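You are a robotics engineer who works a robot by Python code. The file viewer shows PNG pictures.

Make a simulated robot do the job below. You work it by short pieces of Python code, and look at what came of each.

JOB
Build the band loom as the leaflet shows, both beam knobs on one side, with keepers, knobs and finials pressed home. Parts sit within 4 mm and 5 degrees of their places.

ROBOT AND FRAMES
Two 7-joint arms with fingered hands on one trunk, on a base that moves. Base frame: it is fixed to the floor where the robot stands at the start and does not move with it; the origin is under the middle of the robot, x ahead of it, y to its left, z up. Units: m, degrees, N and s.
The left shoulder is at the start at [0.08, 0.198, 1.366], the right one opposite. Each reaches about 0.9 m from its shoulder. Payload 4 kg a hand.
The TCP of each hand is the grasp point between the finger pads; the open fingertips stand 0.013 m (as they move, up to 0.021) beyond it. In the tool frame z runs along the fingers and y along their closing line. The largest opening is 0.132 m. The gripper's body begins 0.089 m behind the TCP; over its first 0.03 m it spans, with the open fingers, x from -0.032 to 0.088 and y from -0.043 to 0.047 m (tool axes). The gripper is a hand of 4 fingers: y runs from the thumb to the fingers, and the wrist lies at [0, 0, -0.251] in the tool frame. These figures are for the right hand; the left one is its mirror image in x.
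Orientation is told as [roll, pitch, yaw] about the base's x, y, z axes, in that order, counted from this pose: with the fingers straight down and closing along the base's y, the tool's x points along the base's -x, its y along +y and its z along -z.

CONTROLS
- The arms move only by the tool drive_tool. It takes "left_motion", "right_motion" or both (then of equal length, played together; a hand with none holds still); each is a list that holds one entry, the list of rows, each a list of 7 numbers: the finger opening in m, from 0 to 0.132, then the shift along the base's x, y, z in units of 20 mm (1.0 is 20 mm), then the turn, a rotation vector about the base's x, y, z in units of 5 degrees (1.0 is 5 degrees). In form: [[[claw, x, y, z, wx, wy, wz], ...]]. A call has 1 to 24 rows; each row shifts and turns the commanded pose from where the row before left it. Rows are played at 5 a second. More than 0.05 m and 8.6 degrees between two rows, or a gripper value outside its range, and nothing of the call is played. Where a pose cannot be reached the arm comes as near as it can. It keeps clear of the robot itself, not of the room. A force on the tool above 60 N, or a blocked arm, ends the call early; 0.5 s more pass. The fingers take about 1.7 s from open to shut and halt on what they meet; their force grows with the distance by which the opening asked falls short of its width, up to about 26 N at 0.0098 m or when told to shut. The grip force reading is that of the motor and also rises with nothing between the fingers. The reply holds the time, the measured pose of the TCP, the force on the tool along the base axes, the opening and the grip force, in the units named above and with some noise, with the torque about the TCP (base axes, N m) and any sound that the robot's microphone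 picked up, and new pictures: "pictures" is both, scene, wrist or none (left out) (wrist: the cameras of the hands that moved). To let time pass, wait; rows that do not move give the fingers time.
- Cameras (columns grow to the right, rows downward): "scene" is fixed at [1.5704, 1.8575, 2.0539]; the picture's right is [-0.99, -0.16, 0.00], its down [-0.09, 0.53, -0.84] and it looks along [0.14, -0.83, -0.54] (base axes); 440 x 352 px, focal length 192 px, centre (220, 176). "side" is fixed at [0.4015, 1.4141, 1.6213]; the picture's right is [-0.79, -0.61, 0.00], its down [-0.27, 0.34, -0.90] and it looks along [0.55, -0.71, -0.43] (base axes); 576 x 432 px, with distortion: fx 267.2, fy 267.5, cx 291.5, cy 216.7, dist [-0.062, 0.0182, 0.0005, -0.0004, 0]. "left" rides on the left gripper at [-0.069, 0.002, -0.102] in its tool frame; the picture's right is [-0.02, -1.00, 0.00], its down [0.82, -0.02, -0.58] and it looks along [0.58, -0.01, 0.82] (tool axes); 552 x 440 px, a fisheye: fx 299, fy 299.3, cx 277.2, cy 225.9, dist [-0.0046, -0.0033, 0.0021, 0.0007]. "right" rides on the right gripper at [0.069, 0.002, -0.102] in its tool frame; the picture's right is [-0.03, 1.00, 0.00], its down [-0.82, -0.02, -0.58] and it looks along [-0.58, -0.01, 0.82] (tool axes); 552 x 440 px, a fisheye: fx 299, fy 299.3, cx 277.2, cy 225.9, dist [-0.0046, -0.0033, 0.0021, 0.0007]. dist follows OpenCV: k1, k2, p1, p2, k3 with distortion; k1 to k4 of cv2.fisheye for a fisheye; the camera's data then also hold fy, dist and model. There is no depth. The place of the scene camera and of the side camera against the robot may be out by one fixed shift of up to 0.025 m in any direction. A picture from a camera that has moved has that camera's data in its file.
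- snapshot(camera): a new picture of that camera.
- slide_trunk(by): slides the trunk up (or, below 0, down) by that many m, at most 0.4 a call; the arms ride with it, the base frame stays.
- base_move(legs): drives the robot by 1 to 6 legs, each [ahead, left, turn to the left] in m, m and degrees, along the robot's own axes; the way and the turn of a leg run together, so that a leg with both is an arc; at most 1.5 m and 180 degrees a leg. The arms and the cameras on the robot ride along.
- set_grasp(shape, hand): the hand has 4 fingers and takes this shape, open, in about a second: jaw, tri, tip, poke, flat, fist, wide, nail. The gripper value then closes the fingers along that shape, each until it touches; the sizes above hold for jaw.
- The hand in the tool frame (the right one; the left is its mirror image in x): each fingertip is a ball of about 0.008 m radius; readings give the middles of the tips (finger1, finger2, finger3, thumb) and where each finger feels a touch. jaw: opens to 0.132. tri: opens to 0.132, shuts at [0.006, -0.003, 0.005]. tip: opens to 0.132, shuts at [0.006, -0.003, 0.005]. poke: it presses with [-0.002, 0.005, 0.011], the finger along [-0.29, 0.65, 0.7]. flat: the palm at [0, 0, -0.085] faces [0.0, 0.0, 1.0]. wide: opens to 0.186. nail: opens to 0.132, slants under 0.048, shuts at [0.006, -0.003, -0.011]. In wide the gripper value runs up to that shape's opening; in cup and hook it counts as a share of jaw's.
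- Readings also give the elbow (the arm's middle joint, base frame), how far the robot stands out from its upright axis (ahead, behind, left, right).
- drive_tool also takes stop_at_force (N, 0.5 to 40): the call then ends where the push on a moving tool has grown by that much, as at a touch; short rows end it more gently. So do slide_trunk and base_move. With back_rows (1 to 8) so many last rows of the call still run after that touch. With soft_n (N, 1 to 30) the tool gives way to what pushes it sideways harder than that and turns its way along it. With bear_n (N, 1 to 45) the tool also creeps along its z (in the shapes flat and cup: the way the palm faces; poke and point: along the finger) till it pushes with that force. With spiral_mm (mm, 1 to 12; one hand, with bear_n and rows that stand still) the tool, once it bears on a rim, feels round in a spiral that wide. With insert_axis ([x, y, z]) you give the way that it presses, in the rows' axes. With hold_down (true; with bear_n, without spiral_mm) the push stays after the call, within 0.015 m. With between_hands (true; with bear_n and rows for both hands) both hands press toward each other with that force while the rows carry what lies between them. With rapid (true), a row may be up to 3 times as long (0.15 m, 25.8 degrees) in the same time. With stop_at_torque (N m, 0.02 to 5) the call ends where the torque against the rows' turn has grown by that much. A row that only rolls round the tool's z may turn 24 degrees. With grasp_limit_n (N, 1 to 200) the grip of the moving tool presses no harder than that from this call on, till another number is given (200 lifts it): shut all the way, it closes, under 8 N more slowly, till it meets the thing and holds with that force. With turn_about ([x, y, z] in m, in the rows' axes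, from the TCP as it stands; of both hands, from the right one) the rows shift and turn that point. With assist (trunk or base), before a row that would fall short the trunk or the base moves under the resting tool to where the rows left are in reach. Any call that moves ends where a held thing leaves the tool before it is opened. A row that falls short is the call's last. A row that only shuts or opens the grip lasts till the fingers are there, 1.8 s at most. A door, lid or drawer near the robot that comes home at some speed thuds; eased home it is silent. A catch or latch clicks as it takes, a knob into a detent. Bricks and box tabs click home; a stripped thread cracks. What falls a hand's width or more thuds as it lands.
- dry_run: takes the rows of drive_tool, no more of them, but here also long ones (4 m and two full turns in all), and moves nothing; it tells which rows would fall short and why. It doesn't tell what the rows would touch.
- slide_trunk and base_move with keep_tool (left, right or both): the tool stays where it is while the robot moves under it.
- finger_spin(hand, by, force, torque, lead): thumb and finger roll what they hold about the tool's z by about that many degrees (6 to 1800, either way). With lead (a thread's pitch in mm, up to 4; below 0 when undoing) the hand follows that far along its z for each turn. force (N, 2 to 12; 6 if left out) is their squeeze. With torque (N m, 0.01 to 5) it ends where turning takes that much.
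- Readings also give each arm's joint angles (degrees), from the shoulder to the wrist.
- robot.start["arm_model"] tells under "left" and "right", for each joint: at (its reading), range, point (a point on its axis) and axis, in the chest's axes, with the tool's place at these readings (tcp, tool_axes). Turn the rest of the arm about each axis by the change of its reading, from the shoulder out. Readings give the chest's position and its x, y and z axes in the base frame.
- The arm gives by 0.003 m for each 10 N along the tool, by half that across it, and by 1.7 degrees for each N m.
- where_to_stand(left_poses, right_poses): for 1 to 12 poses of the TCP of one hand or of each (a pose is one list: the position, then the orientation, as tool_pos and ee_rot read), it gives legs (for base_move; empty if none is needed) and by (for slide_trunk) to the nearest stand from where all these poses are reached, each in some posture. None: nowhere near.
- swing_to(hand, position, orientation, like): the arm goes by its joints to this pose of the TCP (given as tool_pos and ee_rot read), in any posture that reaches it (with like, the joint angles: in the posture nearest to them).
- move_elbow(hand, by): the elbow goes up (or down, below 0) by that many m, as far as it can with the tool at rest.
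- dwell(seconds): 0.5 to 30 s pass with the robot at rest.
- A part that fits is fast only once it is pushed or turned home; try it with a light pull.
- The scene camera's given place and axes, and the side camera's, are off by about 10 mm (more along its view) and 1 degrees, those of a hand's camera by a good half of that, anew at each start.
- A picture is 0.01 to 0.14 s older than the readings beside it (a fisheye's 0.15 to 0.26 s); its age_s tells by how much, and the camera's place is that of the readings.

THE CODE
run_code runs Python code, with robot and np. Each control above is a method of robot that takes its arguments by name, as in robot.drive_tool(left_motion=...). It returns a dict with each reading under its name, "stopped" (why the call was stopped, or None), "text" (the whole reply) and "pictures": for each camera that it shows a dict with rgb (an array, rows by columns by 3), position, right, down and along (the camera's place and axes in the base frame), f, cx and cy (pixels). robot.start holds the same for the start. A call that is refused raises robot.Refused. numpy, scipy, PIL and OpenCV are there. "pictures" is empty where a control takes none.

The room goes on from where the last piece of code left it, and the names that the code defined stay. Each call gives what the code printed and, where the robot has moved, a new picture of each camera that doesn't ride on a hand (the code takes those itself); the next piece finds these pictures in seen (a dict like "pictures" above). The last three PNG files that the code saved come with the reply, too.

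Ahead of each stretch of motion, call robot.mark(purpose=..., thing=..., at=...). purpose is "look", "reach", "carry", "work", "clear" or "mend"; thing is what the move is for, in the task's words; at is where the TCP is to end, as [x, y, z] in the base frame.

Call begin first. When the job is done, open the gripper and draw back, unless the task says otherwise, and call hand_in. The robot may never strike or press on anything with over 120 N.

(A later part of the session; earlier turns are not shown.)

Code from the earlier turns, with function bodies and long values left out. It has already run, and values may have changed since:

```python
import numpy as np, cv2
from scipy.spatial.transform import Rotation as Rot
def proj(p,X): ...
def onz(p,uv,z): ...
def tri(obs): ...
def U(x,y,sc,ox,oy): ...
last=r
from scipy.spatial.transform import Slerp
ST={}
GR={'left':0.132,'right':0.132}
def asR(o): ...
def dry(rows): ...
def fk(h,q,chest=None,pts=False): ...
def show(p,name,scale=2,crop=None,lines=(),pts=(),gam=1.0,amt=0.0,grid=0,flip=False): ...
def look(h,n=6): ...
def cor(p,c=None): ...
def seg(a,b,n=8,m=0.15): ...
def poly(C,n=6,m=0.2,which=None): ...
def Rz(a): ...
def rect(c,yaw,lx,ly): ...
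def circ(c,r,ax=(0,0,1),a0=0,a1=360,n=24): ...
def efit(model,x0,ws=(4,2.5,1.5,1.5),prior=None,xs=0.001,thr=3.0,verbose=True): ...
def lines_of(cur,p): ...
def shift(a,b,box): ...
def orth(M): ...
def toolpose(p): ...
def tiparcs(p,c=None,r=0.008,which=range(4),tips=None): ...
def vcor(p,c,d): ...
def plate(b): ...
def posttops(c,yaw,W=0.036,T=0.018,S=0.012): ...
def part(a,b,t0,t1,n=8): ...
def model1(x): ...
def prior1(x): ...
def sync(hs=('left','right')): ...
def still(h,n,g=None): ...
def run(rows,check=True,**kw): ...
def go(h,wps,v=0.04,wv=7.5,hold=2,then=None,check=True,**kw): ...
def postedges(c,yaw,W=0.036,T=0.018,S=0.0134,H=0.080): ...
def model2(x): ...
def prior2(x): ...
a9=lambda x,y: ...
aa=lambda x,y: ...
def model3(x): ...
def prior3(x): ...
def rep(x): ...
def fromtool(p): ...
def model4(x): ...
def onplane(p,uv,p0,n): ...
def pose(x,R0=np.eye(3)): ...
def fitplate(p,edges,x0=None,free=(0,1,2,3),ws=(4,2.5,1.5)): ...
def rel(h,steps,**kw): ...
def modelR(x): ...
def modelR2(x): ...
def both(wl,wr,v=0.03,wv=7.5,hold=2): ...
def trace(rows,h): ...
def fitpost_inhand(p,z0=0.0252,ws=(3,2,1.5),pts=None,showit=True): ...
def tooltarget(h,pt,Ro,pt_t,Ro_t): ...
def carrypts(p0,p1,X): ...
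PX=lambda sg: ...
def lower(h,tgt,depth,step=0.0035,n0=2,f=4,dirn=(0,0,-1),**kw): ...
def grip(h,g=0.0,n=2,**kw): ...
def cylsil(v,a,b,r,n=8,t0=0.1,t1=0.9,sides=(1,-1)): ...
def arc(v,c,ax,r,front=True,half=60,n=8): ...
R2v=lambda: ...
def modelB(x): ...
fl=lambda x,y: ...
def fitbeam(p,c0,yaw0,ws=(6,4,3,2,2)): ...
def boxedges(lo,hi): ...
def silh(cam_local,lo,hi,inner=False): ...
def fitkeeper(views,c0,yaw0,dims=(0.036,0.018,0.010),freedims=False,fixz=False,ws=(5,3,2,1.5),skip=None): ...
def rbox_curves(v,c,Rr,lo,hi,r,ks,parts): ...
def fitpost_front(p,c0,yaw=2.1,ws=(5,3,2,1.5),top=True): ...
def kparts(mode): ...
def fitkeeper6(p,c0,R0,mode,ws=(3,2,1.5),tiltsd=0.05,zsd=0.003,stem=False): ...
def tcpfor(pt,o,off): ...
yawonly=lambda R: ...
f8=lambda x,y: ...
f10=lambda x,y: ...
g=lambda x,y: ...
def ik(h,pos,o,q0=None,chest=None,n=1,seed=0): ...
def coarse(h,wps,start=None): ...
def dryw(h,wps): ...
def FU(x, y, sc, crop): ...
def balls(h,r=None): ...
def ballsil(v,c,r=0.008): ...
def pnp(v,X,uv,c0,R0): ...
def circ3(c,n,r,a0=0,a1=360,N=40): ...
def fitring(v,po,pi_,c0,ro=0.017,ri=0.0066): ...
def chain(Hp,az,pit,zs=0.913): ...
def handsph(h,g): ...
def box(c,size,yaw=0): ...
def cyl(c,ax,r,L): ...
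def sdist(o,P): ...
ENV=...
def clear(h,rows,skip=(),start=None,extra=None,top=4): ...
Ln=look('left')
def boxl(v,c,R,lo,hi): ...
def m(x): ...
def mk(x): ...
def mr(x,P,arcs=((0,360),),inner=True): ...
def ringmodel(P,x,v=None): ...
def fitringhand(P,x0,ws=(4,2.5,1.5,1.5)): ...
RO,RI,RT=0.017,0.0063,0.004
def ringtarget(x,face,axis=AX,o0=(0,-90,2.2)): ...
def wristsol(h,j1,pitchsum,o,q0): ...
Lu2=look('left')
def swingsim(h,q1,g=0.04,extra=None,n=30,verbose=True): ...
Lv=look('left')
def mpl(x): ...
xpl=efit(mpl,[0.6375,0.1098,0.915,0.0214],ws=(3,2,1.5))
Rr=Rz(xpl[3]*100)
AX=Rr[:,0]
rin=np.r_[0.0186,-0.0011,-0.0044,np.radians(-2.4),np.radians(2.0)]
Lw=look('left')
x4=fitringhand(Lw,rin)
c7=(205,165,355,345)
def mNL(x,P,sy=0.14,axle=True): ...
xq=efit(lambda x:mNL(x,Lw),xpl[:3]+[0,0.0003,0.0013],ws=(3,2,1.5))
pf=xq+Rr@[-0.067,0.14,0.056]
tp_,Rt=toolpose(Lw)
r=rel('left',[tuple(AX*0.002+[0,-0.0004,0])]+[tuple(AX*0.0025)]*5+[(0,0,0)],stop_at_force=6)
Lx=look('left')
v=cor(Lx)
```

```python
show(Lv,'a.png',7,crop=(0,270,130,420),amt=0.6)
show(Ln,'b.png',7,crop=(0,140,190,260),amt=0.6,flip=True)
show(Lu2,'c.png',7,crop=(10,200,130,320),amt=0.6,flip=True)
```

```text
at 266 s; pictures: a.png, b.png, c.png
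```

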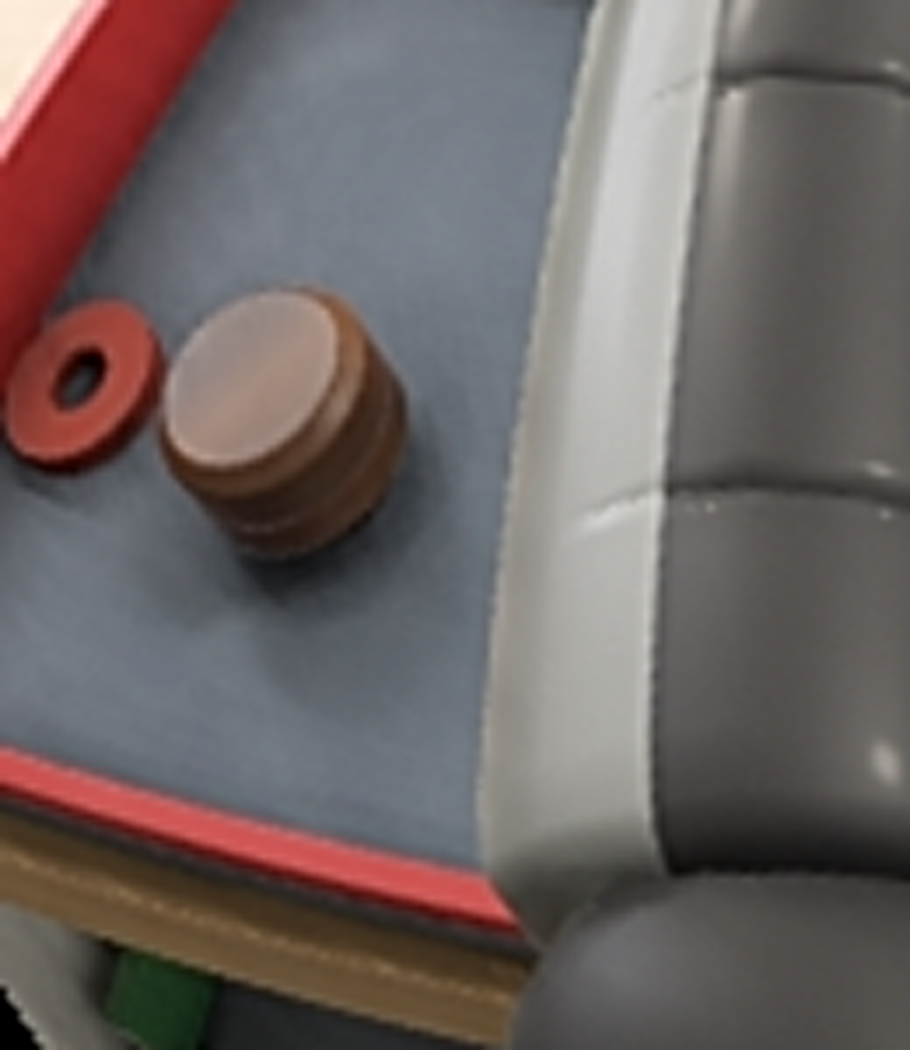

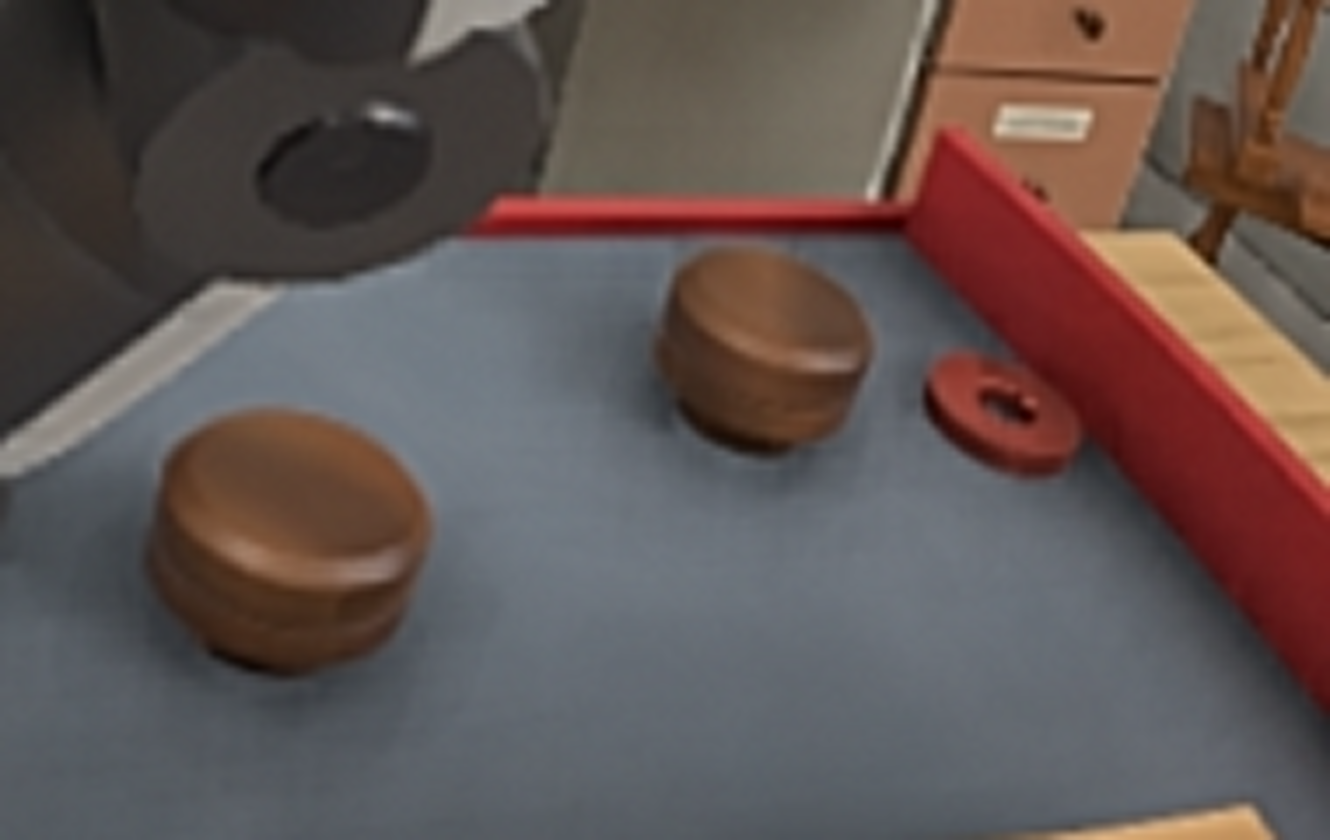

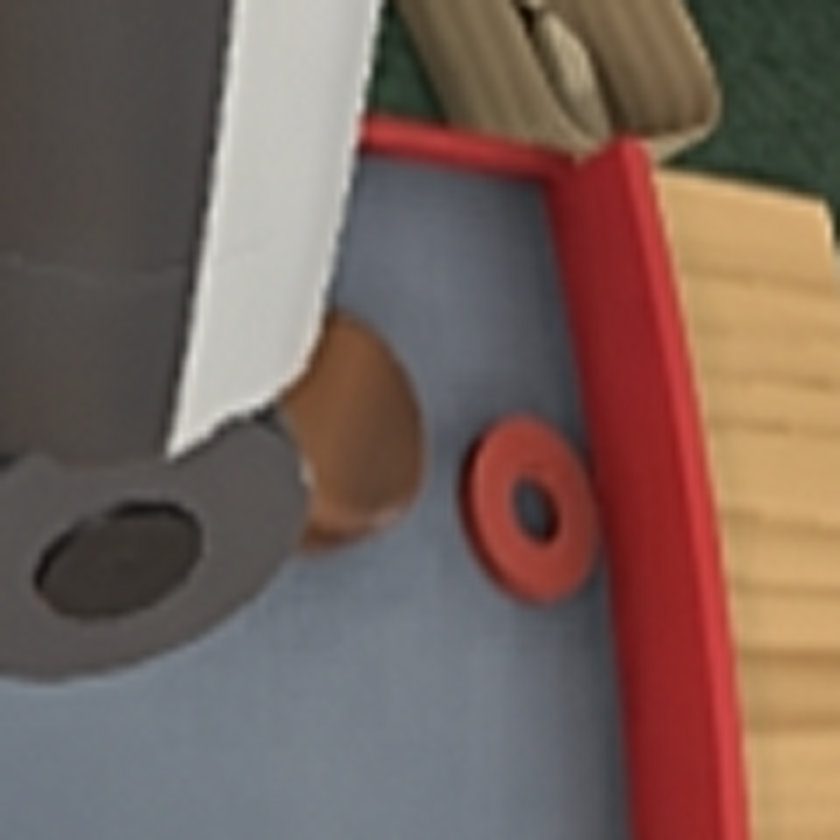

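```python
vv,vn,vu=cor(Lv),cor(Ln),cor(Lu2)
A=lambda x,y:U(x,y,7,0,270);Bn=lambda x,y:FU(x,y,7,(0,140,190,260));Cu=lambda x,y:FU(x,y,7,(10,200,130,320))
print('ring1',tri([(vv,A(79,380)),(vn,Bn(1006,404)),(vu,Cu(536,507))]))
print('knob2 top',tri([(vv,A(252,378)),(vn,Bn(770,300))]))
print('corner floor',tri([(vn,Bn(903,231)),(vu,Cu(543,181))]),'corner top',tri([(vn,Bn(943,127)),(vu,Cu(620,138))]))
for z in(0.884,0.886):
    print(z,'left rim foot',onz(vu,np.array([Cu(543,181),Cu(590,420),Cu(633,838)]),z),onz(vn,np.array([Bn(903,231),Bn(1085,435),Bn(1328,712)]),z))
    print('near rim foot',onz(vu,np.array([Cu(365,152),Cu(540,181)]),z),onz(vn,np.array([Bn(470,237),Bn(890,232)]),z))
for z in(0.890,0.894,0.898): print(z,'near rim top inner',onz(vv,np.array([A(5,746),A(490,875)]),z),onz(vn,np.array([Bn(500,217),Bn(880,219)]),z))
print('knob1 top',onz(vn,np.array([Bn(297,484)]),0.912))
```

```text
ring1 (array([0.5566, 0.5428, 0.8924]), [array([-0.2, -0.3]), array([-0.1, -0.2]), array([0.3, 0.2])])
knob2 top (array([0.5508, 0.4802, 0.9119]), [array([0.6, 0.4]), array([-0.5,  0.4])])
corner floor (array([0.4878, 0.5624, 0.8894]), [array([-0.,  0.]), array([0.1, 0. ])]) corner top (array([0.489 , 0.5624, 0.915 ]), [array([ 0.2, -0. ]), array([-0.2, -0.1])])
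0.884 left rim foot [[0.4847 0.5679 0.884 ]
 [0.5349 0.5703 0.884 ]
 [0.6163 0.572  0.884 ]] [[0.4784 0.5708 0.884 ]
 [0.5555 0.5705 0.884 ]
 [0.6375 0.5759 0.884 ]]
near rim foot [[0.4867 0.5182 0.884 ]
 [0.4849 0.5669 0.884 ]] [[0.4845 0.4531 0.884 ]
 [0.4789 0.5665 0.884 ]]
0.886 left rim foot [[0.4859 0.5659 0.886 ]
 [0.5357 0.5683 0.886 ]
 [0.6166 0.57   0.886 ]] [[0.4819 0.5677 0.886 ]
 [0.5582 0.5673 0.886 ]
 [0.6394 0.5727 0.886 ]]
near rim foot [[0.4878 0.5165 0.886 ]
 [0.486  0.565  0.886 ]] [[0.4879 0.4511 0.886 ]
 [0.4824 0.5634 0.886 ]]
0.89 near rim top inner [[0.4903 0.5208 0.89  ]
 [0.4939 0.4241 0.89  ]] [[0.4868 0.4574 0.89  ]
 [0.4839 0.5578 0.89  ]]
0.894 near rim top inner [[0.489  0.5162 0.894 ]
 [0.4926 0.4211 0.894 ]] [[0.4938 0.4533 0.894 ]
 [0.491  0.5515 0.894 ]]
0.898 near rim top inner [[0.4877 0.5115 0.898 ]
 [0.4912 0.4182 0.898 ]] [[0.5008 0.4491 0.898 ]
 [0.4981 0.5452 0.898 ]]
knob1 top [[0.6001 0.3708 0.912 ]]
at 266 s; pictures: none, as the robot has not moved
```

```python
ENV['floor']=box([0.67,0.11,0.838],[0.5,1.2,0.1]);ENV['rimnear']=box([0.501,0.11,0.888],[0.008,0.92,0.013],2.1);ENV['rimleft']=box([0.66,0.572,0.90],[0.35,0.008,0.031],2.1)
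ENV['knob2']=cyl([0.551,0.480,0.902],[0,0,1],0.021,0.027);ENV['knob1']=cyl([0.601,0.370,0.902],[0,0,1],0.021,0.027);ENV['fin1']=cyl([0.575,0.31,0.90],[0,0,1],0.011,0.026);ENV['fin2']=cyl([0.7425,0.283,0.90],[0,0,1],0.011,0.026)
oR=[0,0,-88];r1=np.array([0.5566,0.543,0.8925]);pr=r1-asR(oR)@[0.018,0,0];pr[2]=0.925;print(pr)
p0=ST['left']['p'];R0_=ST['left']['R'];GR['left']=0.046
sl=Slerp([0,1],Rot.from_matrix([R0_,asR(oR)]))
wl=[(p0-AX*0.028+[0,0,0.003],R0_,0.046),([0.525,0.33,1.005],sl(0.25).as_matrix(),0.046),([0.548,0.47,0.99],sl(0.75).as_matrix(),0.046),(pr+[0,-0.004,0.02],oR,0.046),(pr,oR,0.046)]
wr=[([0.66,-0.17,1.09],[0,0,20],0.05)]
rows=both(wl,wr,v=0.03,hold=2);rows['left']=still('left',1,0.046)+rows['left'];rows['right']=still('right',1)+rows['right']
print(len(rows['left']));clear('left',rows['left'][2:]);print(dry(rows)[:500])
pR,RRr=ringtarget(np.r_[0.0186,0,-0.005,0,0],[0.525,-0.036,1.03])
print(dry({'left':coarse('left',[(w[0],asR(w[1])) for w in wl]+[(pr-[0,0,0.04],asR(oR)),(pr+[0,0,0.06],asR(oR)),([0.53,0.3,1.05],sl(0.5).as_matrix()),([0.51,0.1,1.05],sl(0.1).as_matrix()),(pR,RRr),(pR+[0.02,0,-0.06],RRr),(pR+[0.05,0,-0.06],RRr)])})[:500])
```

```text
[0.5572 0.525  0.925 ]
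24
   clear axL -7.2 mm row 2 [0.018, -0.031, 0.005]
   clear knob2 -1.6 mm row 19 [-0.018, -0.031, 0.005]
   clear NL 1.2 mm row 1 [0.018, -0.031, 0.005]
   clear rimleft 12.6 mm row 19 [0.018, -0.031, 0.005]
left hand would fall short: row 6, 7, 8, 9, 10, 11, 12, 13, 14, 15, 16, 17, 18, 19, 20, 21, 22 (row 6: the arm would meet the robot's body; short by 0.016 m and 4.0 degrees; another posture of the arm reaches the last pose; with assist the robot looks for a place from which the rows are in reach)
left hand would fall short: row 2, 3, 4, 5, 6, 7, 8, 9, 10, 11, 12 (row 2: the arm would meet the robot's body; short by 0.048 m and 17.0 degrees; another posture of the arm reaches the last pose; with assist the robot looks for a place from which the rows are in reach)
at 268 s; pictures: scene, side
```

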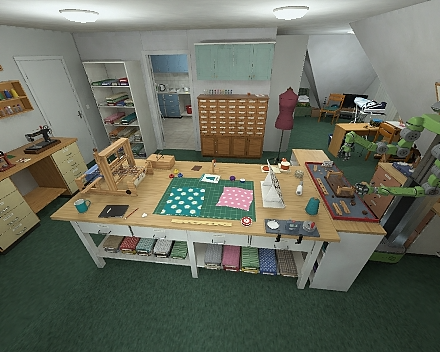

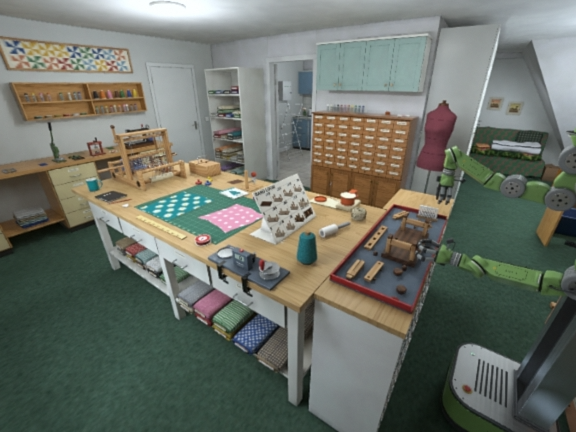

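```python
_hs=handsph
SH={'left':'nail','right':'jaw'}
def handsph(h,g):
    S=_hs(h,g)
    if SH[h]=='nail' and g<0.048:
        hh=max(g,0)/2+0.008;k=0
        for sx in(-0.018,0.018):
            for sy in(-1,1):
                P=[(hh,-0.011,0.0088),(hh+0.021,-0.017,0.0105),(hh+0.047,-0.047,0.0125),(0.036,-0.095,0.016)]
                for a,b in zip(P[:-1],P[1:]):
                    for t in np.linspace(0,1,4):
                        q=np.array(a)*(1-t)+np.array(b)*t;S[k]=[sx,sy*q[0],q[1],q[2]];k+=1
    return S
wl=[(p0-AX*0.030+[0,0,0.003],R0_,0.046),([0.535,0.262,1.02],[0,-66,2],0.046),([0.55,0.33,1.03],[0,-30,-4],0.046),([0.556,0.46,0.99],[0,-6,-50],0.046),(pr+[0,-0.004,0.02],[0,0,-85],0.046),(pr,oR,0.046)]
rows=both(wl,wr,v=0.035,wv=8,hold=2);rows['left']=still('left',1,0.046)+rows['left'];rows['right']=still('right',1)+rows['right']
print(len(rows['left']));clear('left',rows['left']);print(dry(rows)[:500])
print(dry({'left':coarse('left',[(w[0],asR(w[1])) for w in wl]+[(pr-[0,0,0.04],asR(oR)),(pr+[0,0,0.06],asR(oR)),([0.54,0.38,1.04],[0,-15,-35]),([0.52,0.22,1.06],[0,-50,0]),([0.515,0.08,1.06],[0,-80,2]),(pR,RRr),(pR+[0.02,0,-0.06],RRr),(pR+[0.05,0,-0.06],RRr)])})[:500])
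```

```text
27
   clear NL 5.6 mm row 0 [0.018, -0.031, -0.011]
   clear axL 14.4 mm row 0 [0.018, -0.031, -0.011]
   clear knob2 16.3 mm row 24 [-0.018, -0.031, -0.011]
   clear rimleft 20.6 mm row 24 [0.018, -0.031, -0.011]
left hand would fall short: row 6, 8, 9, 10, 11, 12, 13, 14 (row 6: the arm would meet the robot's body; short by 0.013 m and 6.0 degrees; another posture of the arm reaches the last pose; with assist the robot looks for a place from which the rows are in reach)
left hand would fall short: row 4, 5, 6, 7, 8, 9, 10 (row 4: joint 3, 7 at its end (1 is at the shoulder); short by 0.058 m and 22.0 degrees; another posture of the arm reaches the last pose; with assist the robot looks for a place from which the rows are in reach)
at 270 s; pictures: scene, side
```

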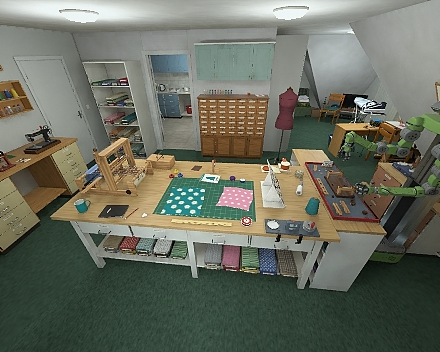

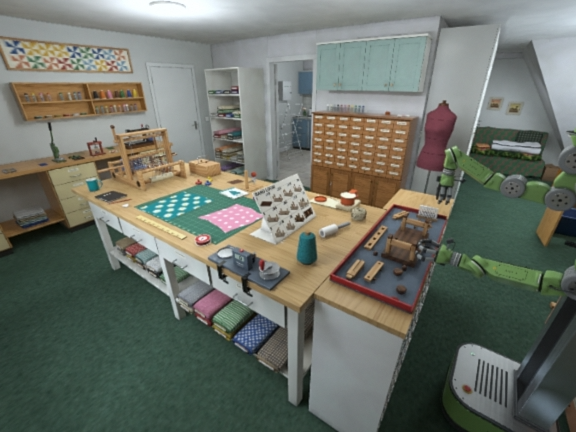

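```python
def Rd(d,psi):
    d=np.array(d,float)/np.linalg.norm(d);c=np.cross([0,0,-1.],d);s=np.linalg.norm(c)
    D=Rot.from_rotvec(c/s*np.arctan2(s,-d[2])).as_matrix() if s>1e-9 else np.eye(3);return D@asR([0,0,psi])
wl=[(p0-AX*0.030+[0,0,0.003],R0_,0.046),([0.535,0.295,1.0],Rd([.88,.33,-.34],-5),0.046),([0.555,0.39,1.01],Rd([.5,.35,-.79],-32),0.046),([0.557,0.485,0.975],Rd([.1,.12,-.99],-70),0.046),(pr+[0,-0.002,0.012],[0,0,-86],0.046),(pr,oR,0.046)]
rows=both(wl,wr,v=0.035,wv=8,hold=2);rows['left']=still('left',1,0.046)+rows['left'];rows['right']=still('right',1)+rows['right']
print(len(rows['left']));clear('left',rows['left']);print(dry(rows)[:500])
print(dry({'left':coarse('left',[(w[0],asR(w[1])) for w in wl]+[(pr-[0,0,0.04],asR(oR)),(pr+[0,0,0.06],asR(oR)),([0.55,0.36,1.05],Rd([.15,.1,-.98],-55)),([0.53,0.2,1.07],Rd([.6,.15,-.78],-20)),([0.52,0.06,1.06],Rd([.95,.05,-.3],0)),(pR,RRr),(pR+[0.02,0,-0.06],RRr),(pR+[0.05,0,-0.06],RRr)])})[:500])
```

```text
27
   clear NL 5.6 mm row 0 [0.018, -0.031, -0.011]
   clear axL 13.1 mm row 6 [0.018, -0.031, -0.011]
   clear knob2 16.3 mm row 24 [-0.018, -0.031, -0.011]
   clear rimleft 20.6 mm row 24 [0.018, -0.031, -0.011]
left hand would fall short: row 9, 10, 11, 12, 13, 14 (row 9: joint 3, 7 at its end (1 is at the shoulder); short by 0.021 m and 11.0 degrees; another posture of the arm reaches the last pose; with assist the robot looks for a place from which the rows are in reach)
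left hand would fall short: row 4, 5, 6, 7, 8, 9, 10 (row 4: joint 3, 7 at its end (1 is at the shoulder); short by 0.062 m and 30.0 degrees; another posture of the arm reaches the last pose; with assist the robot looks for a place from which the rows are in reach)
at 272 s; pictures: scene, side
```

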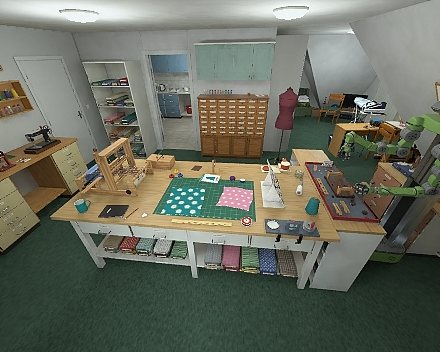

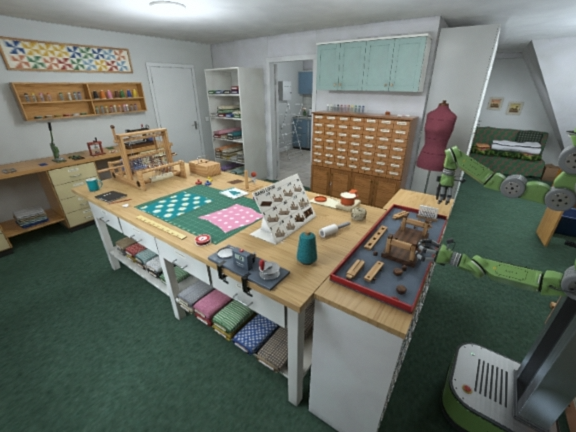

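```python
q=np.array(last['left_joint angles'])
def tracej(h,wps,q=None,k=3,start=None):
    q=np.array(last[h+'_joint angles']) if q is None else q;p,R=start or (ST[h]['p'],ST[h]['R'])
    for w in wps:
        s_=Slerp([0,1],Rot.from_matrix([R,asR(w[1])]))
        for t in np.linspace(0,1,k+1)[1:]:
            e,q=ik(h,p*(1-t)+np.array(w[0])*t,s_(t).as_matrix(),q0=q)[0]
        p,R=np.array(w[0],float),asR(w[1]);print(np.round(p,3),e,q,'elbow',fk(h,q,pts=True)[3].round(2))
tracej('left',wl)
for s in ik('left',pr,oR,n=12): print(s)
```

```text
[0.537 0.246 0.994] 0.0 [-14. -27.   9.  96.  40.  23.  40.] elbow [0.01 0.32 1.08]
[0.535 0.295 1.   ] 0.0 [-21. -43.  45.  89. 105.  54. -62.] elbow [0.03 0.32 1.12]
[0.555 0.39  1.01 ] 0.0 [   1.  -38.   76.   67.  133.   88. -149.] elbow [0.12 0.3  1.16]
[0.557 0.485 0.975] 52.0 [  11.  -13.   95.    2.  132.   85. -172.] elbow [0.23 0.32 1.25]
[0.557 0.523 0.937] 83.3 [  13.  -20.   95.    2.  133.   66. -172.] elbow [0.21 0.32 1.24]
[0.557 0.525 0.925] 84.3 [  14.  -21.   94.    2.  133.   63. -172.] elbow [0.2  0.32 1.23]
(np.float64(0.0), array([  26.,   20.,   30.,   49.,   42., -122.,   18.]))
(np.float64(0.0), array([ 26.,  30.,   4.,  69., 133., 130., 109.]))
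(np.float64(0.0), array([  26.,   16.,   43.,   36.,   39., -116.,   15.]))
(np.float64(0.0), array([  26.,   28.,   10.,   65.,   46., -129.,   22.]))
(np.float64(0.0), array([  26.,   15.,   47.,   31.,   38., -114.,   13.]))
(np.float64(0.0), array([  26.,   15.,   46.,   33.,   38., -115.,   14.]))
(np.float64(0.0), array([  26.,   17.,   39.,   41.,   40., -119.,   16.]))
(np.float64(84.3), array([  14.,  -21.,   94.,    2.,  133.,   63., -172.]))
(np.float64(150.8), array([  26.,  -34.,   95.,    2., -164.,   13., -172.]))
(np.float64(294.6), array([-107.,  -58.,  -12.,  115.,   53.,  164.,  172.]))
(np.float64(355.3), array([-107.,  124.,   95.,  119.,  -77.,  -42., -145.]))
(np.float64(461.5), array([107.,  84.,  95., 147., -72.,  83., 172.]))
at 272 s; pictures: none, as the robot has not moved
```

```python
oR=[0,0,92];pr=r1-asR(oR)@[-0.018,0,0];pr[2]=0.925;print(pr)
wl=[(p0-AX*0.030+[0,0,0.003],R0_,0.046),([0.535,0.295,1.0],Rd([.88,.33,-.34],15),0.046),([0.555,0.39,1.01],Rd([.5,.35,-.79],45),0.046),([0.557,0.485,0.975],Rd([.1,.12,-.99],78),0.046),(pr+[0,-0.002,0.012],[0,0,90],0.046),(pr,oR,0.046)]
rows=both(wl,wr,v=0.035,wv=8,hold=2);rows['left']=still('left',1,0.046)+rows['left'];rows['right']=still('right',1)+rows['right']
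print(len(rows['left']));clear('left',rows['left']);print(dry(rows)[:500])
pR,RRr=ringtarget(np.r_[-0.0186,0,-0.005,0,0],[0.515,-0.036,1.03])
w2=[(pr-[0,0,0.04],asR(oR)),(pr+[0,0,0.06],asR(oR)),([0.55,0.36,1.04],Rd([.15,.1,-.98],65)),([0.53,0.2,1.06],Rd([.6,.15,-.78],30)),([0.52,0.06,1.04],Rd([.95,.05,-.3],8)),(pR,RRr),(pR+[0.02,0,-0.06],RRr),(pR+[0.06,0,-0.06],RRr)]
print(dry({'left':coarse('left',[(w[0],asR(w[1])) for w in wl]+w2)})[:500]);tracej('left',wl+w2)
```

```text
[0.5572 0.525  0.925 ]
24
   clear NL 5.6 mm row 0 [0.018, -0.031, -0.011]
   clear axL 8.2 mm row 7 [0.018, -0.052, -0.017]
   clear knob2 16.3 mm row 21 [0.018, 0.031, -0.011]
   clear rimleft 20.6 mm row 21 [-0.018, 0.031, -0.011]
every row is in reach
every row is in reach
[0.537 0.246 0.994] 0.0 [-14. -27.   9.  96.  40.  23.  40.] elbow [0.01 0.32 1.08]
[0.535 0.295 1.   ] 0.0 [-21. -40.  40.  93. 106.  54. -44.] elbow [0.03 0.32 1.11]
[0.555 0.39  1.01 ] 0.0 [  1. -29.  60.  80. 131.  95. -76.] elbow [0.13 0.3  1.13]
[0.557 0.485 0.975] 0.0 [ 20.   0.  56.  50. 134. 122. -75.] elbow [0.25 0.35 1.17]
[0.557 0.523 0.937] 0.0 [ 26.  15.  43.  39. 139. 120. -67.] elbow [0.28 0.39 1.18]
[0.557 0.525 0.925] 0.0 [ 26.  16.  40.  39. 140. 118. -64.] elbow [0.28 0.39 1.18]
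[0.557 0.525 0.885] 0.0 [ 26.  19.  34.  37. 145. 109. -60.] elbow [0.29 0.39 1.17]
[0.557 0.525 0.985] 0.0 [ 26.  14.  51.  37. 134. 129. -70.] elbow [0.28 0.39 1.2 ]
[0.55 0.36 1.04] 0.0 [  5. -13.  73.  55. 125. 135. -82.] elbow [0.22 0.31 1.19]
[0.53 0.2  1.06] 0.0 [-26. -34.  67.  86. 123. 106. -73.] elbow [0.12 0.28 1.14]
[0.52 0.06 1.04] 0.0 [-54. -28.  45.  82.  95.  72. -35.] elbow [0.1  0.29 1.11]
[ 0.516 -0.036  1.011] 0.0 [-64.  -4.  27.  58.  64.  78. -12.] elbow [0.13 0.22 1.1 ]
[ 0.536 -0.036  0.951] 0.0 [-61.   7.  16.  45.  58.  77.   2.] elbow [0.15 0.19 1.1 ]
[ 0.576 -0.036  0.951] 0.0 [-56.  14.  13.  40.  56.  72.   7.] elbow [0.18 0.17 1.11]
at 275 s; pictures: scene, side
```

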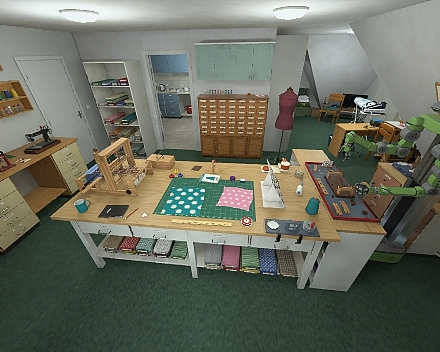

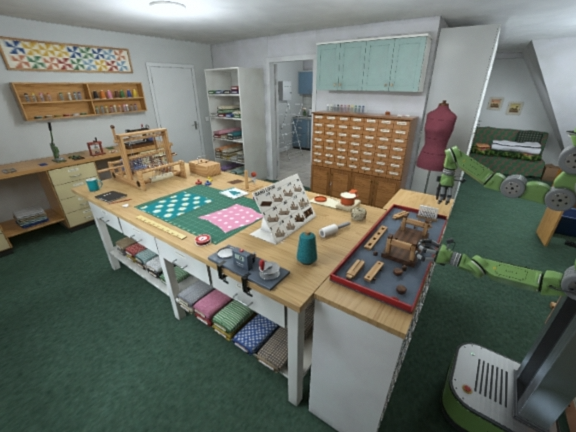

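```python
wl[0]=(wl[0][0],R0_,0.044);wl[1]=([0.528,0.295,1.003],wl[1][1],0.044);wl=[(w[0],w[1],0.044) for w in wl];GR['left']=0.044
rows=both(wl,wr,v=0.035,wv=8,hold=3)
robot.mark(purpose="clear",thing="red ring",at=wl[0][0].tolist())
r=run({'left':still('left',1,0.044)},check=False)
robot.mark(purpose="reach",thing="second red ring",at=[0.557,0.525,0.886])
r=run(rows)
print(r['left_fingertips']);B=balls('left')
Ly=look('left');v=cor(Ly)
show(Ly,'b.png',2,flip=True,amt=0.6)
show(Ly,'a.png',5,crop=(170,90,380,300),flip=True,amt=0.6,lines=[proj(v,circ3(r1,[0,0,1],0.017))])
```

```text
t 275.8 stopped: None
  left p [0.5677, 0.2474, 0.9874] rot [174.6, -88.2, -175.1] F [-0.1, -0.2, 0.4] T [0.06, 0.01, 0.02] w 0.0432 gf 0.1 j [-12.4, -21.9, 7.7, 92.5, 36.4, 20.7, 44.0]
  > left_mean force: [-1.06, -0.13, 1.02]
  > right_mean force: [0.36, 0.15, -0.25]
  > left joints allow a turn about the tool's z of: [220.0, -130.0]
  > stops so far: 1
  cam-tool left [0.5679 0.2466 0.9895] [-178.88  -88.29  178.4 ]
t 281.3 stopped: None
  left p [0.5589, 0.5264, 0.923] rot [0.2, -0.1, 91.7] F [-0.9, 0.0, -0.1] T [0.01, -0.02, 0.02] w 0.0433 gf 0.1 j [26.3, 17.5, 34.2, 42.9, 141.1, 116.0, -63.3]
  right p [0.6611, -0.1675, 1.0921] rot [-0.2, -0.1, 20.2] F [0.0, 0.7, 0.6] T [0.03, 0.02, -0.03] w 0.0489 gf 0.0 j [7.2, 32.4, 46.3, 29.1, 127.8, 137.5, 10.6]
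  > left_mean force: [0.01, 0.07, -0.14]
  > right_mean force: [-0.13, -0.21, -0.06]
  > left joints allow a turn about the tool's z of: [110.0, -240.0]
  > right joints allow a turn about the tool's z of: [180.0, -190.0]
  > stops so far: 1
  cam-tool left [0.5583 0.5263 0.9237] [ 0.26 -0.22 91.84]
  cam-tool right [ 0.6598 -0.1687  1.0909] [-0.18 -0.06 19.99]
[[-0.0182, 0.0285, -0.0107], [0.0179, 0.0296, -0.0113], [0.0184, -0.0295, -0.0111], [-0.0181, -0.0303, -0.0111]]
at 281 s; pictures: scene, side, b.png, a.png
```

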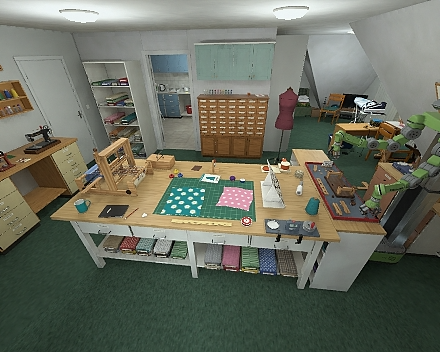

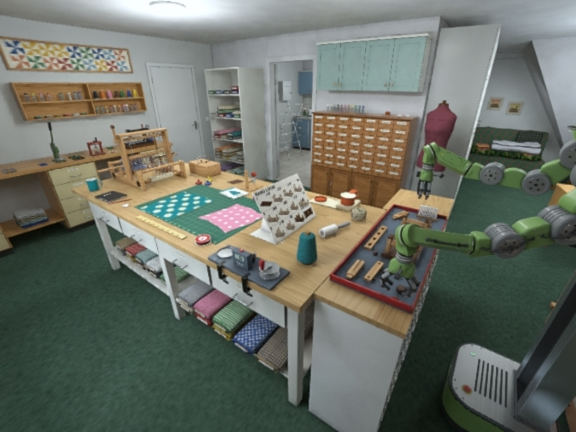

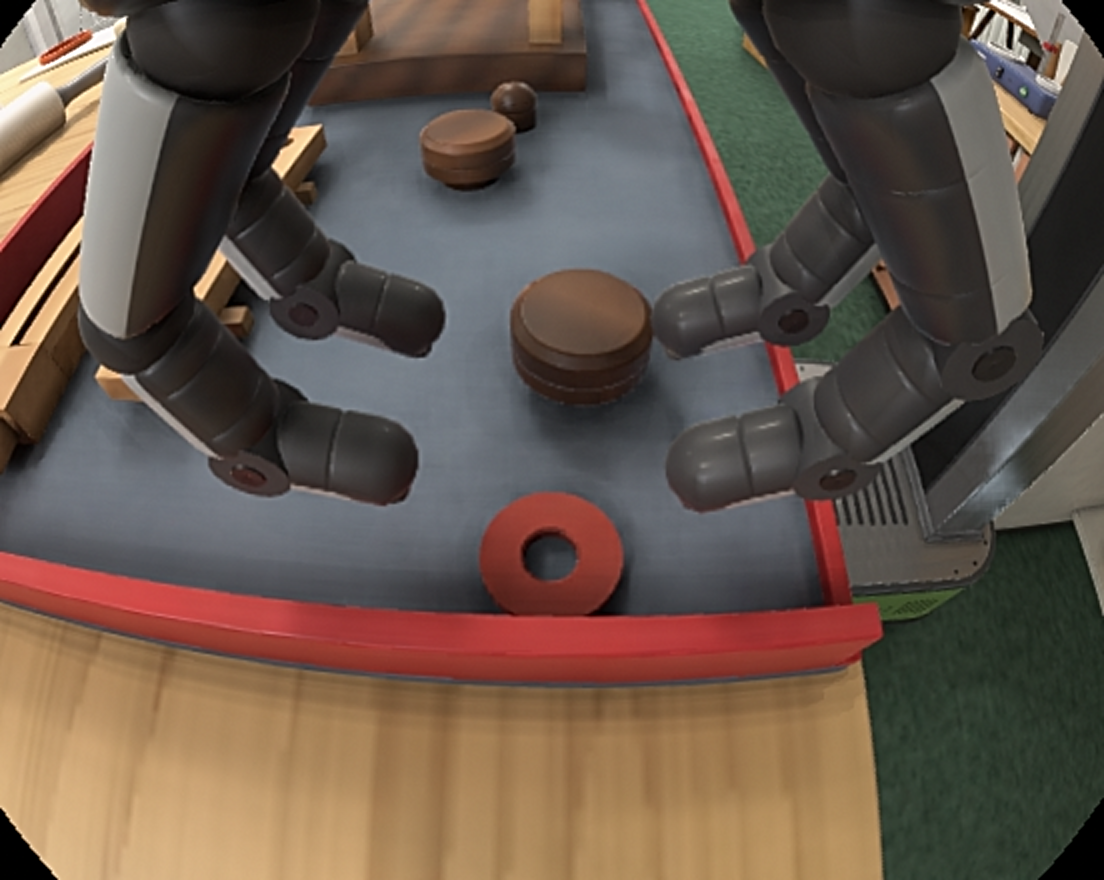

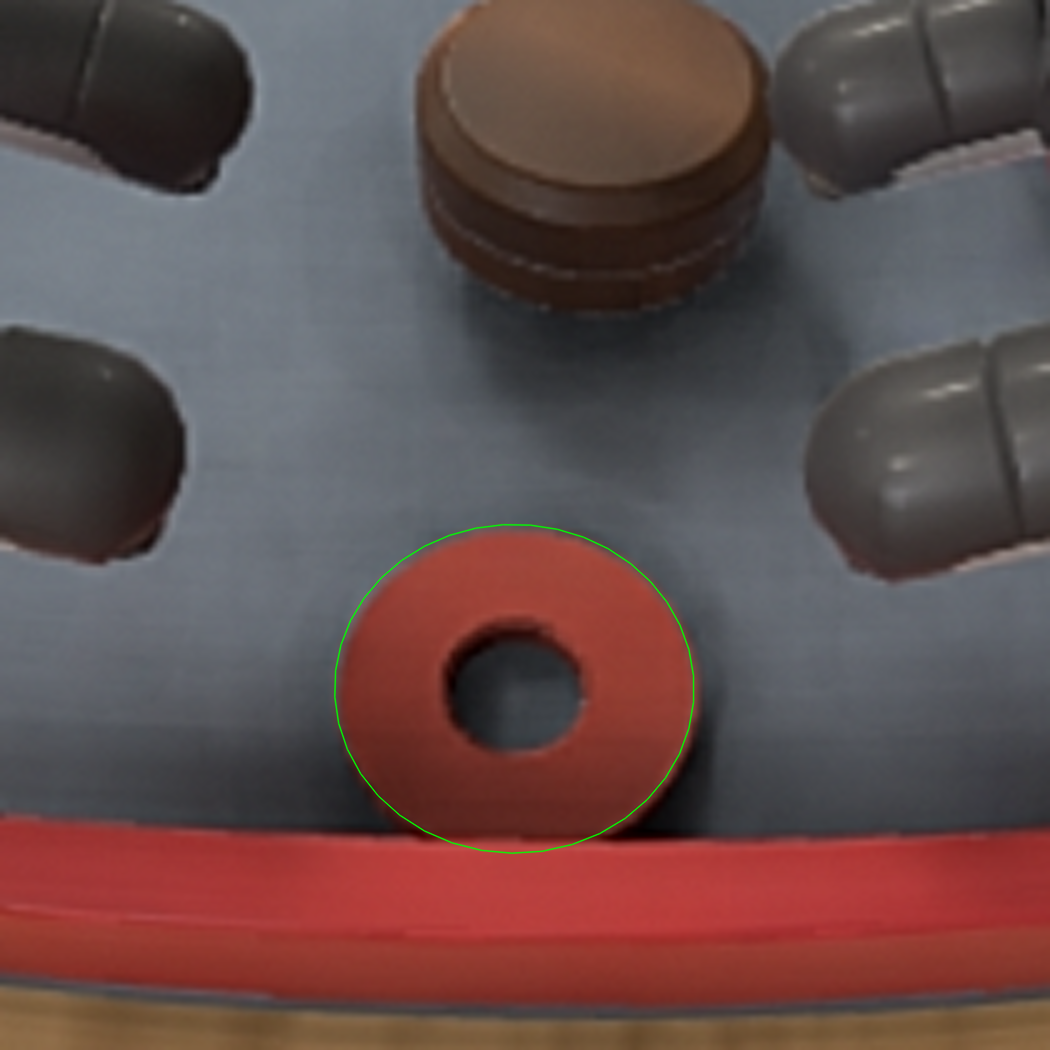

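```python
x=efit(lambda x:[(Ly,proj(v,circ3([x[0],x[1],0.8925],[0,0,1],0.017,150,390,30))),(Ly,proj(v,circ3([x[0],x[1],0.8925],[0,0,1],0.0064,30,150,12)))],r1[:2],ws=(3,2,1.5));print(x)
tgt=np.r_[x,0]-ST['left']['R']@[-0.018,0,0];tgt[2]=0.893;dl=tgt-ST['left']['p'];print(dl)
r=rel('left',[tuple(dl*[.4,.4,.25]),tuple(dl*[.4,.4,.3]),tuple(dl*[.2,.2,.25]),tuple(dl*[0,0,.2])]+[(0,0,-0.002)]*6,stop_at_force=3)
print(r['left_fingertips'],r.get('left_touch'))
Lz=look('left');v=cor(Lz)
show(Lz,'a.png',5,crop=(170,110,380,320),flip=True,amt=0.6)
```

```text
n 42 of 42 med res 0.11 rms 0.37
[0.5563 0.5437]
[-0.0015 -0.0006 -0.0307]
t 284.3 stopped: stopped in row 10 (left hand): the force on the tool changed by as much as was asked; the commanded pose now lies on the row's line, as far along as the tool got
  left p [0.5572, 0.5253, 0.8846] rot [0.2, -0.1, 91.7] F [-0.5, 0.1, 2.1] T [-0.05, -0.05, 0.02] w 0.0435 gf 0.0 j [26.4, 19.7, 27.9, 41.3, 145.3, 107.9, -59.2]
  > left_touch: [-, -, [0.0207, -0.0256, -0.0017], -]
  > left joints allow a turn about the tool's z of: [120.0, -230.0]
  > stops so far: 1
  > stopped in row 10 (left hand): the force on the tool changed by as much as was asked; the commanded pose now lies on the row's line, as far along as the tool got
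  cam-tool left [0.5561 0.525  0.8855] [ 0.24 -0.2  91.76]
[[-0.0184, 0.0297, -0.0112], [0.0179, 0.0296, -0.0113], [0.0184, -0.0295, -0.0111], [-0.0181, -0.0303, -0.0111]] [None, None, [0.0207, -0.0256, -0.0017], None]
at 284 s; pictures: scene, side, a.png
```

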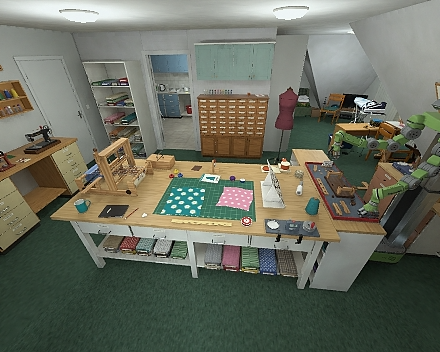

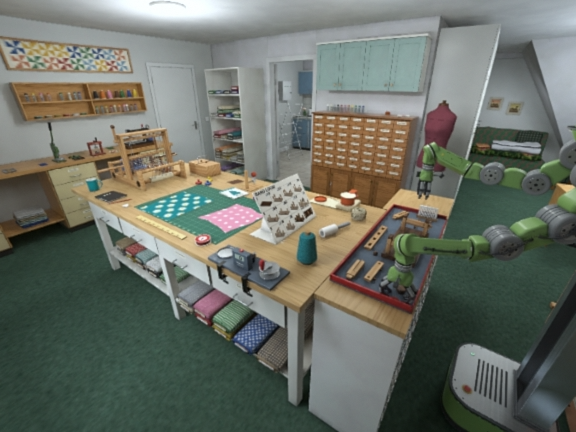

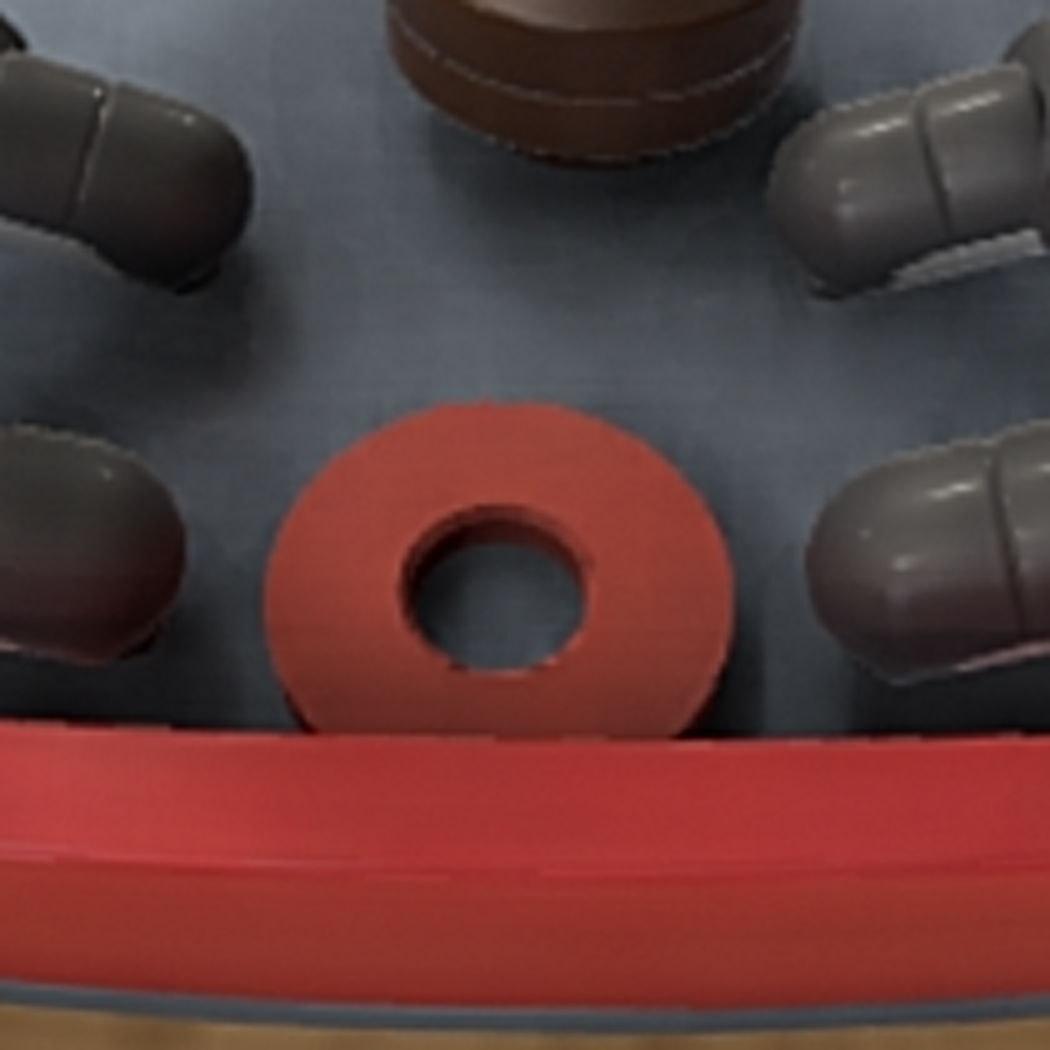

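```python
r=run({'left':still('left',2,0.044)+still('left',2,0.0)},check=False,grasp_limit_n=5,bear_n=4)
print(r['left_fingertips'],r.get('left_touch'))
L1a=look('left');show(L1a,'b.png',5,crop=(170,110,380,320),flip=True,amt=0.6)
ok=r['left_grip_force']>3.5 and r.get('left_touch') and r['left_touch'][0] is not None and r['left_touch'][3] is not None
if ok:
    robot.mark(purpose="carry",thing="second red ring",at=[0.576,-0.035,0.952])
    r=rel('left',[(0,0,0.004),(0,0,0.008),(0,0,0.008),(0,0,0.008),(0,0,0.008),(0,0,0.006),(0,0,0),(0,0,0)])
    print(r['left_fingertips'],r.get('left_touch'))
    L1b=look('left');show(L1b,'a.png',5,crop=(170,110,380,320),flip=True,amt=0.6)
```

```text
t 285.8 stopped: None
  left p [0.5564, 0.5233, 0.8833] rot [0.2, -0.2, 91.7] F [-0.1, -0.3, 2.0] T [0.02, -0.03, 0.03] w 0.0279 gf 0.0 j [26.2, 19.9, 27.7, 41.2, 145.4, 107.6, -58.9]
  > left_mean force: [0.13, 0.18, 2.61]
  > left_touch: [[-0.0165, 0.0158, -0.0055], -, -, [-0.0181, -0.0218, -0.0051]]
  > right_mean force: [-0.01, -0.16, -0.3]
  > left joints allow a turn about the tool's z of: [120.0, -230.0]
  > stops so far: 1
  cam-tool left [0.5568 0.5241 0.8858] [ 0.18 -0.28 91.81]
[[-0.0177, 0.0219, -0.011], [0.0176, 0.0185, -0.0109], [0.0176, -0.0188, -0.0116], [-0.0178, -0.0231, -0.011]] [[-0.0165, 0.0158, -0.0055], None, None, [-0.0181, -0.0218, -0.0051]]
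at 286 s; pictures: scene, side, b.png
```

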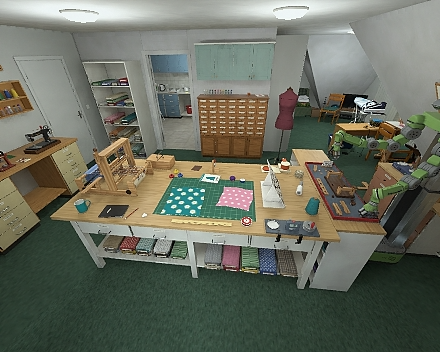

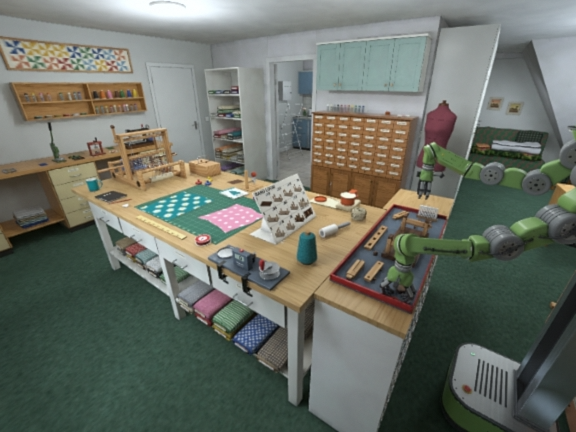

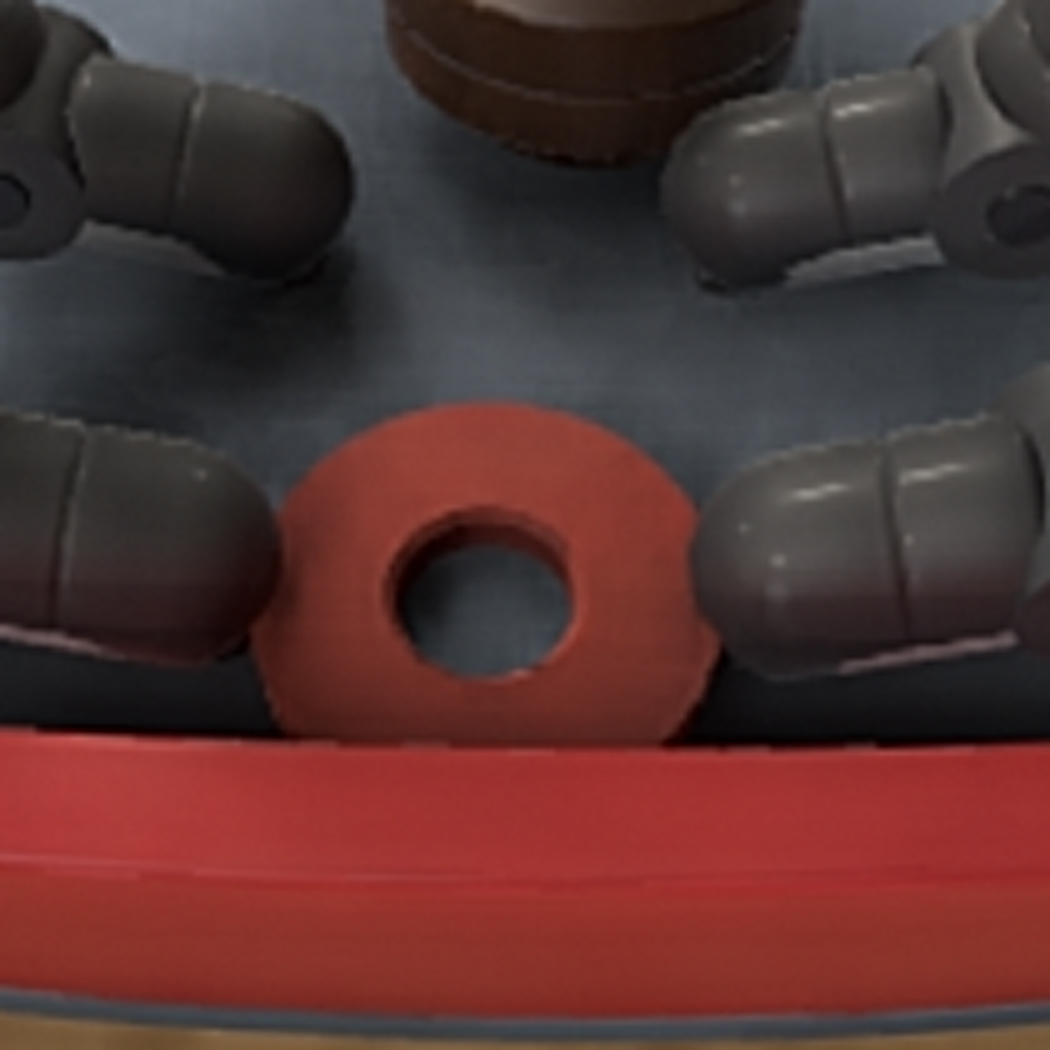

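```python
r=grip('left',0.0,2,grasp_limit_n=5)
print(r.get('left_touch'))
L1a=look('left');show(L1a,'b.png',5,crop=(170,110,380,320),flip=True,amt=0.6)
ok=r['left_grip_force']>3.5 and r.get('left_touch') and r['left_touch'][0] is not None and r['left_touch'][3] is not None
if ok:
    robot.mark(purpose="carry",thing="second red ring",at=[0.576,-0.035,0.952])
    r=rel('left',[(0,0,0.004),(0,0,0.008),(0,0,0.008),(0,0,0.008),(0,0,0.008),(0,0,0.006),(0,0,0),(0,0,0)])
    print(r['left_fingertips'],r.get('left_touch'))
    L1b=look('left');show(L1b,'a.png',5,crop=(170,110,380,320),flip=True,amt=0.6)
```

```text
t 286.9 stopped: None
  left p [0.5565, 0.5233, 0.8836] rot [0.2, -0.1, 91.7] F [0.2, 0.3, 3.3] T [-0.03, 0.02, -0.01] w 0.0159 gf 5.0 j [26.2, 19.9, 27.7, 41.2, 145.4, 107.7, -59.0]
  > left_mean force: [-0.14, -0.07, 2.96]
  > left_touch: [-, -, -, [-0.0165, -0.0193, -0.004]]
  > right_mean force: [-0.07, -0.15, -0.05]
  > left joints allow a turn about the tool's z of: [120.0, -230.0]
  > stops so far: 1
  cam-tool left [0.557  0.524  0.8861] [ 0.18 -0.19 91.8 ]
[[-0.0177, 0.0219, -0.011], [0.0177, 0.006, -0.0117], [0.0179, -0.007, -0.0111], [-0.0185, -0.0246, -0.0101]]
[None, None, None, [-0.0165, -0.0193, -0.004]]
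at 287 s; pictures: scene, side, b.png
```

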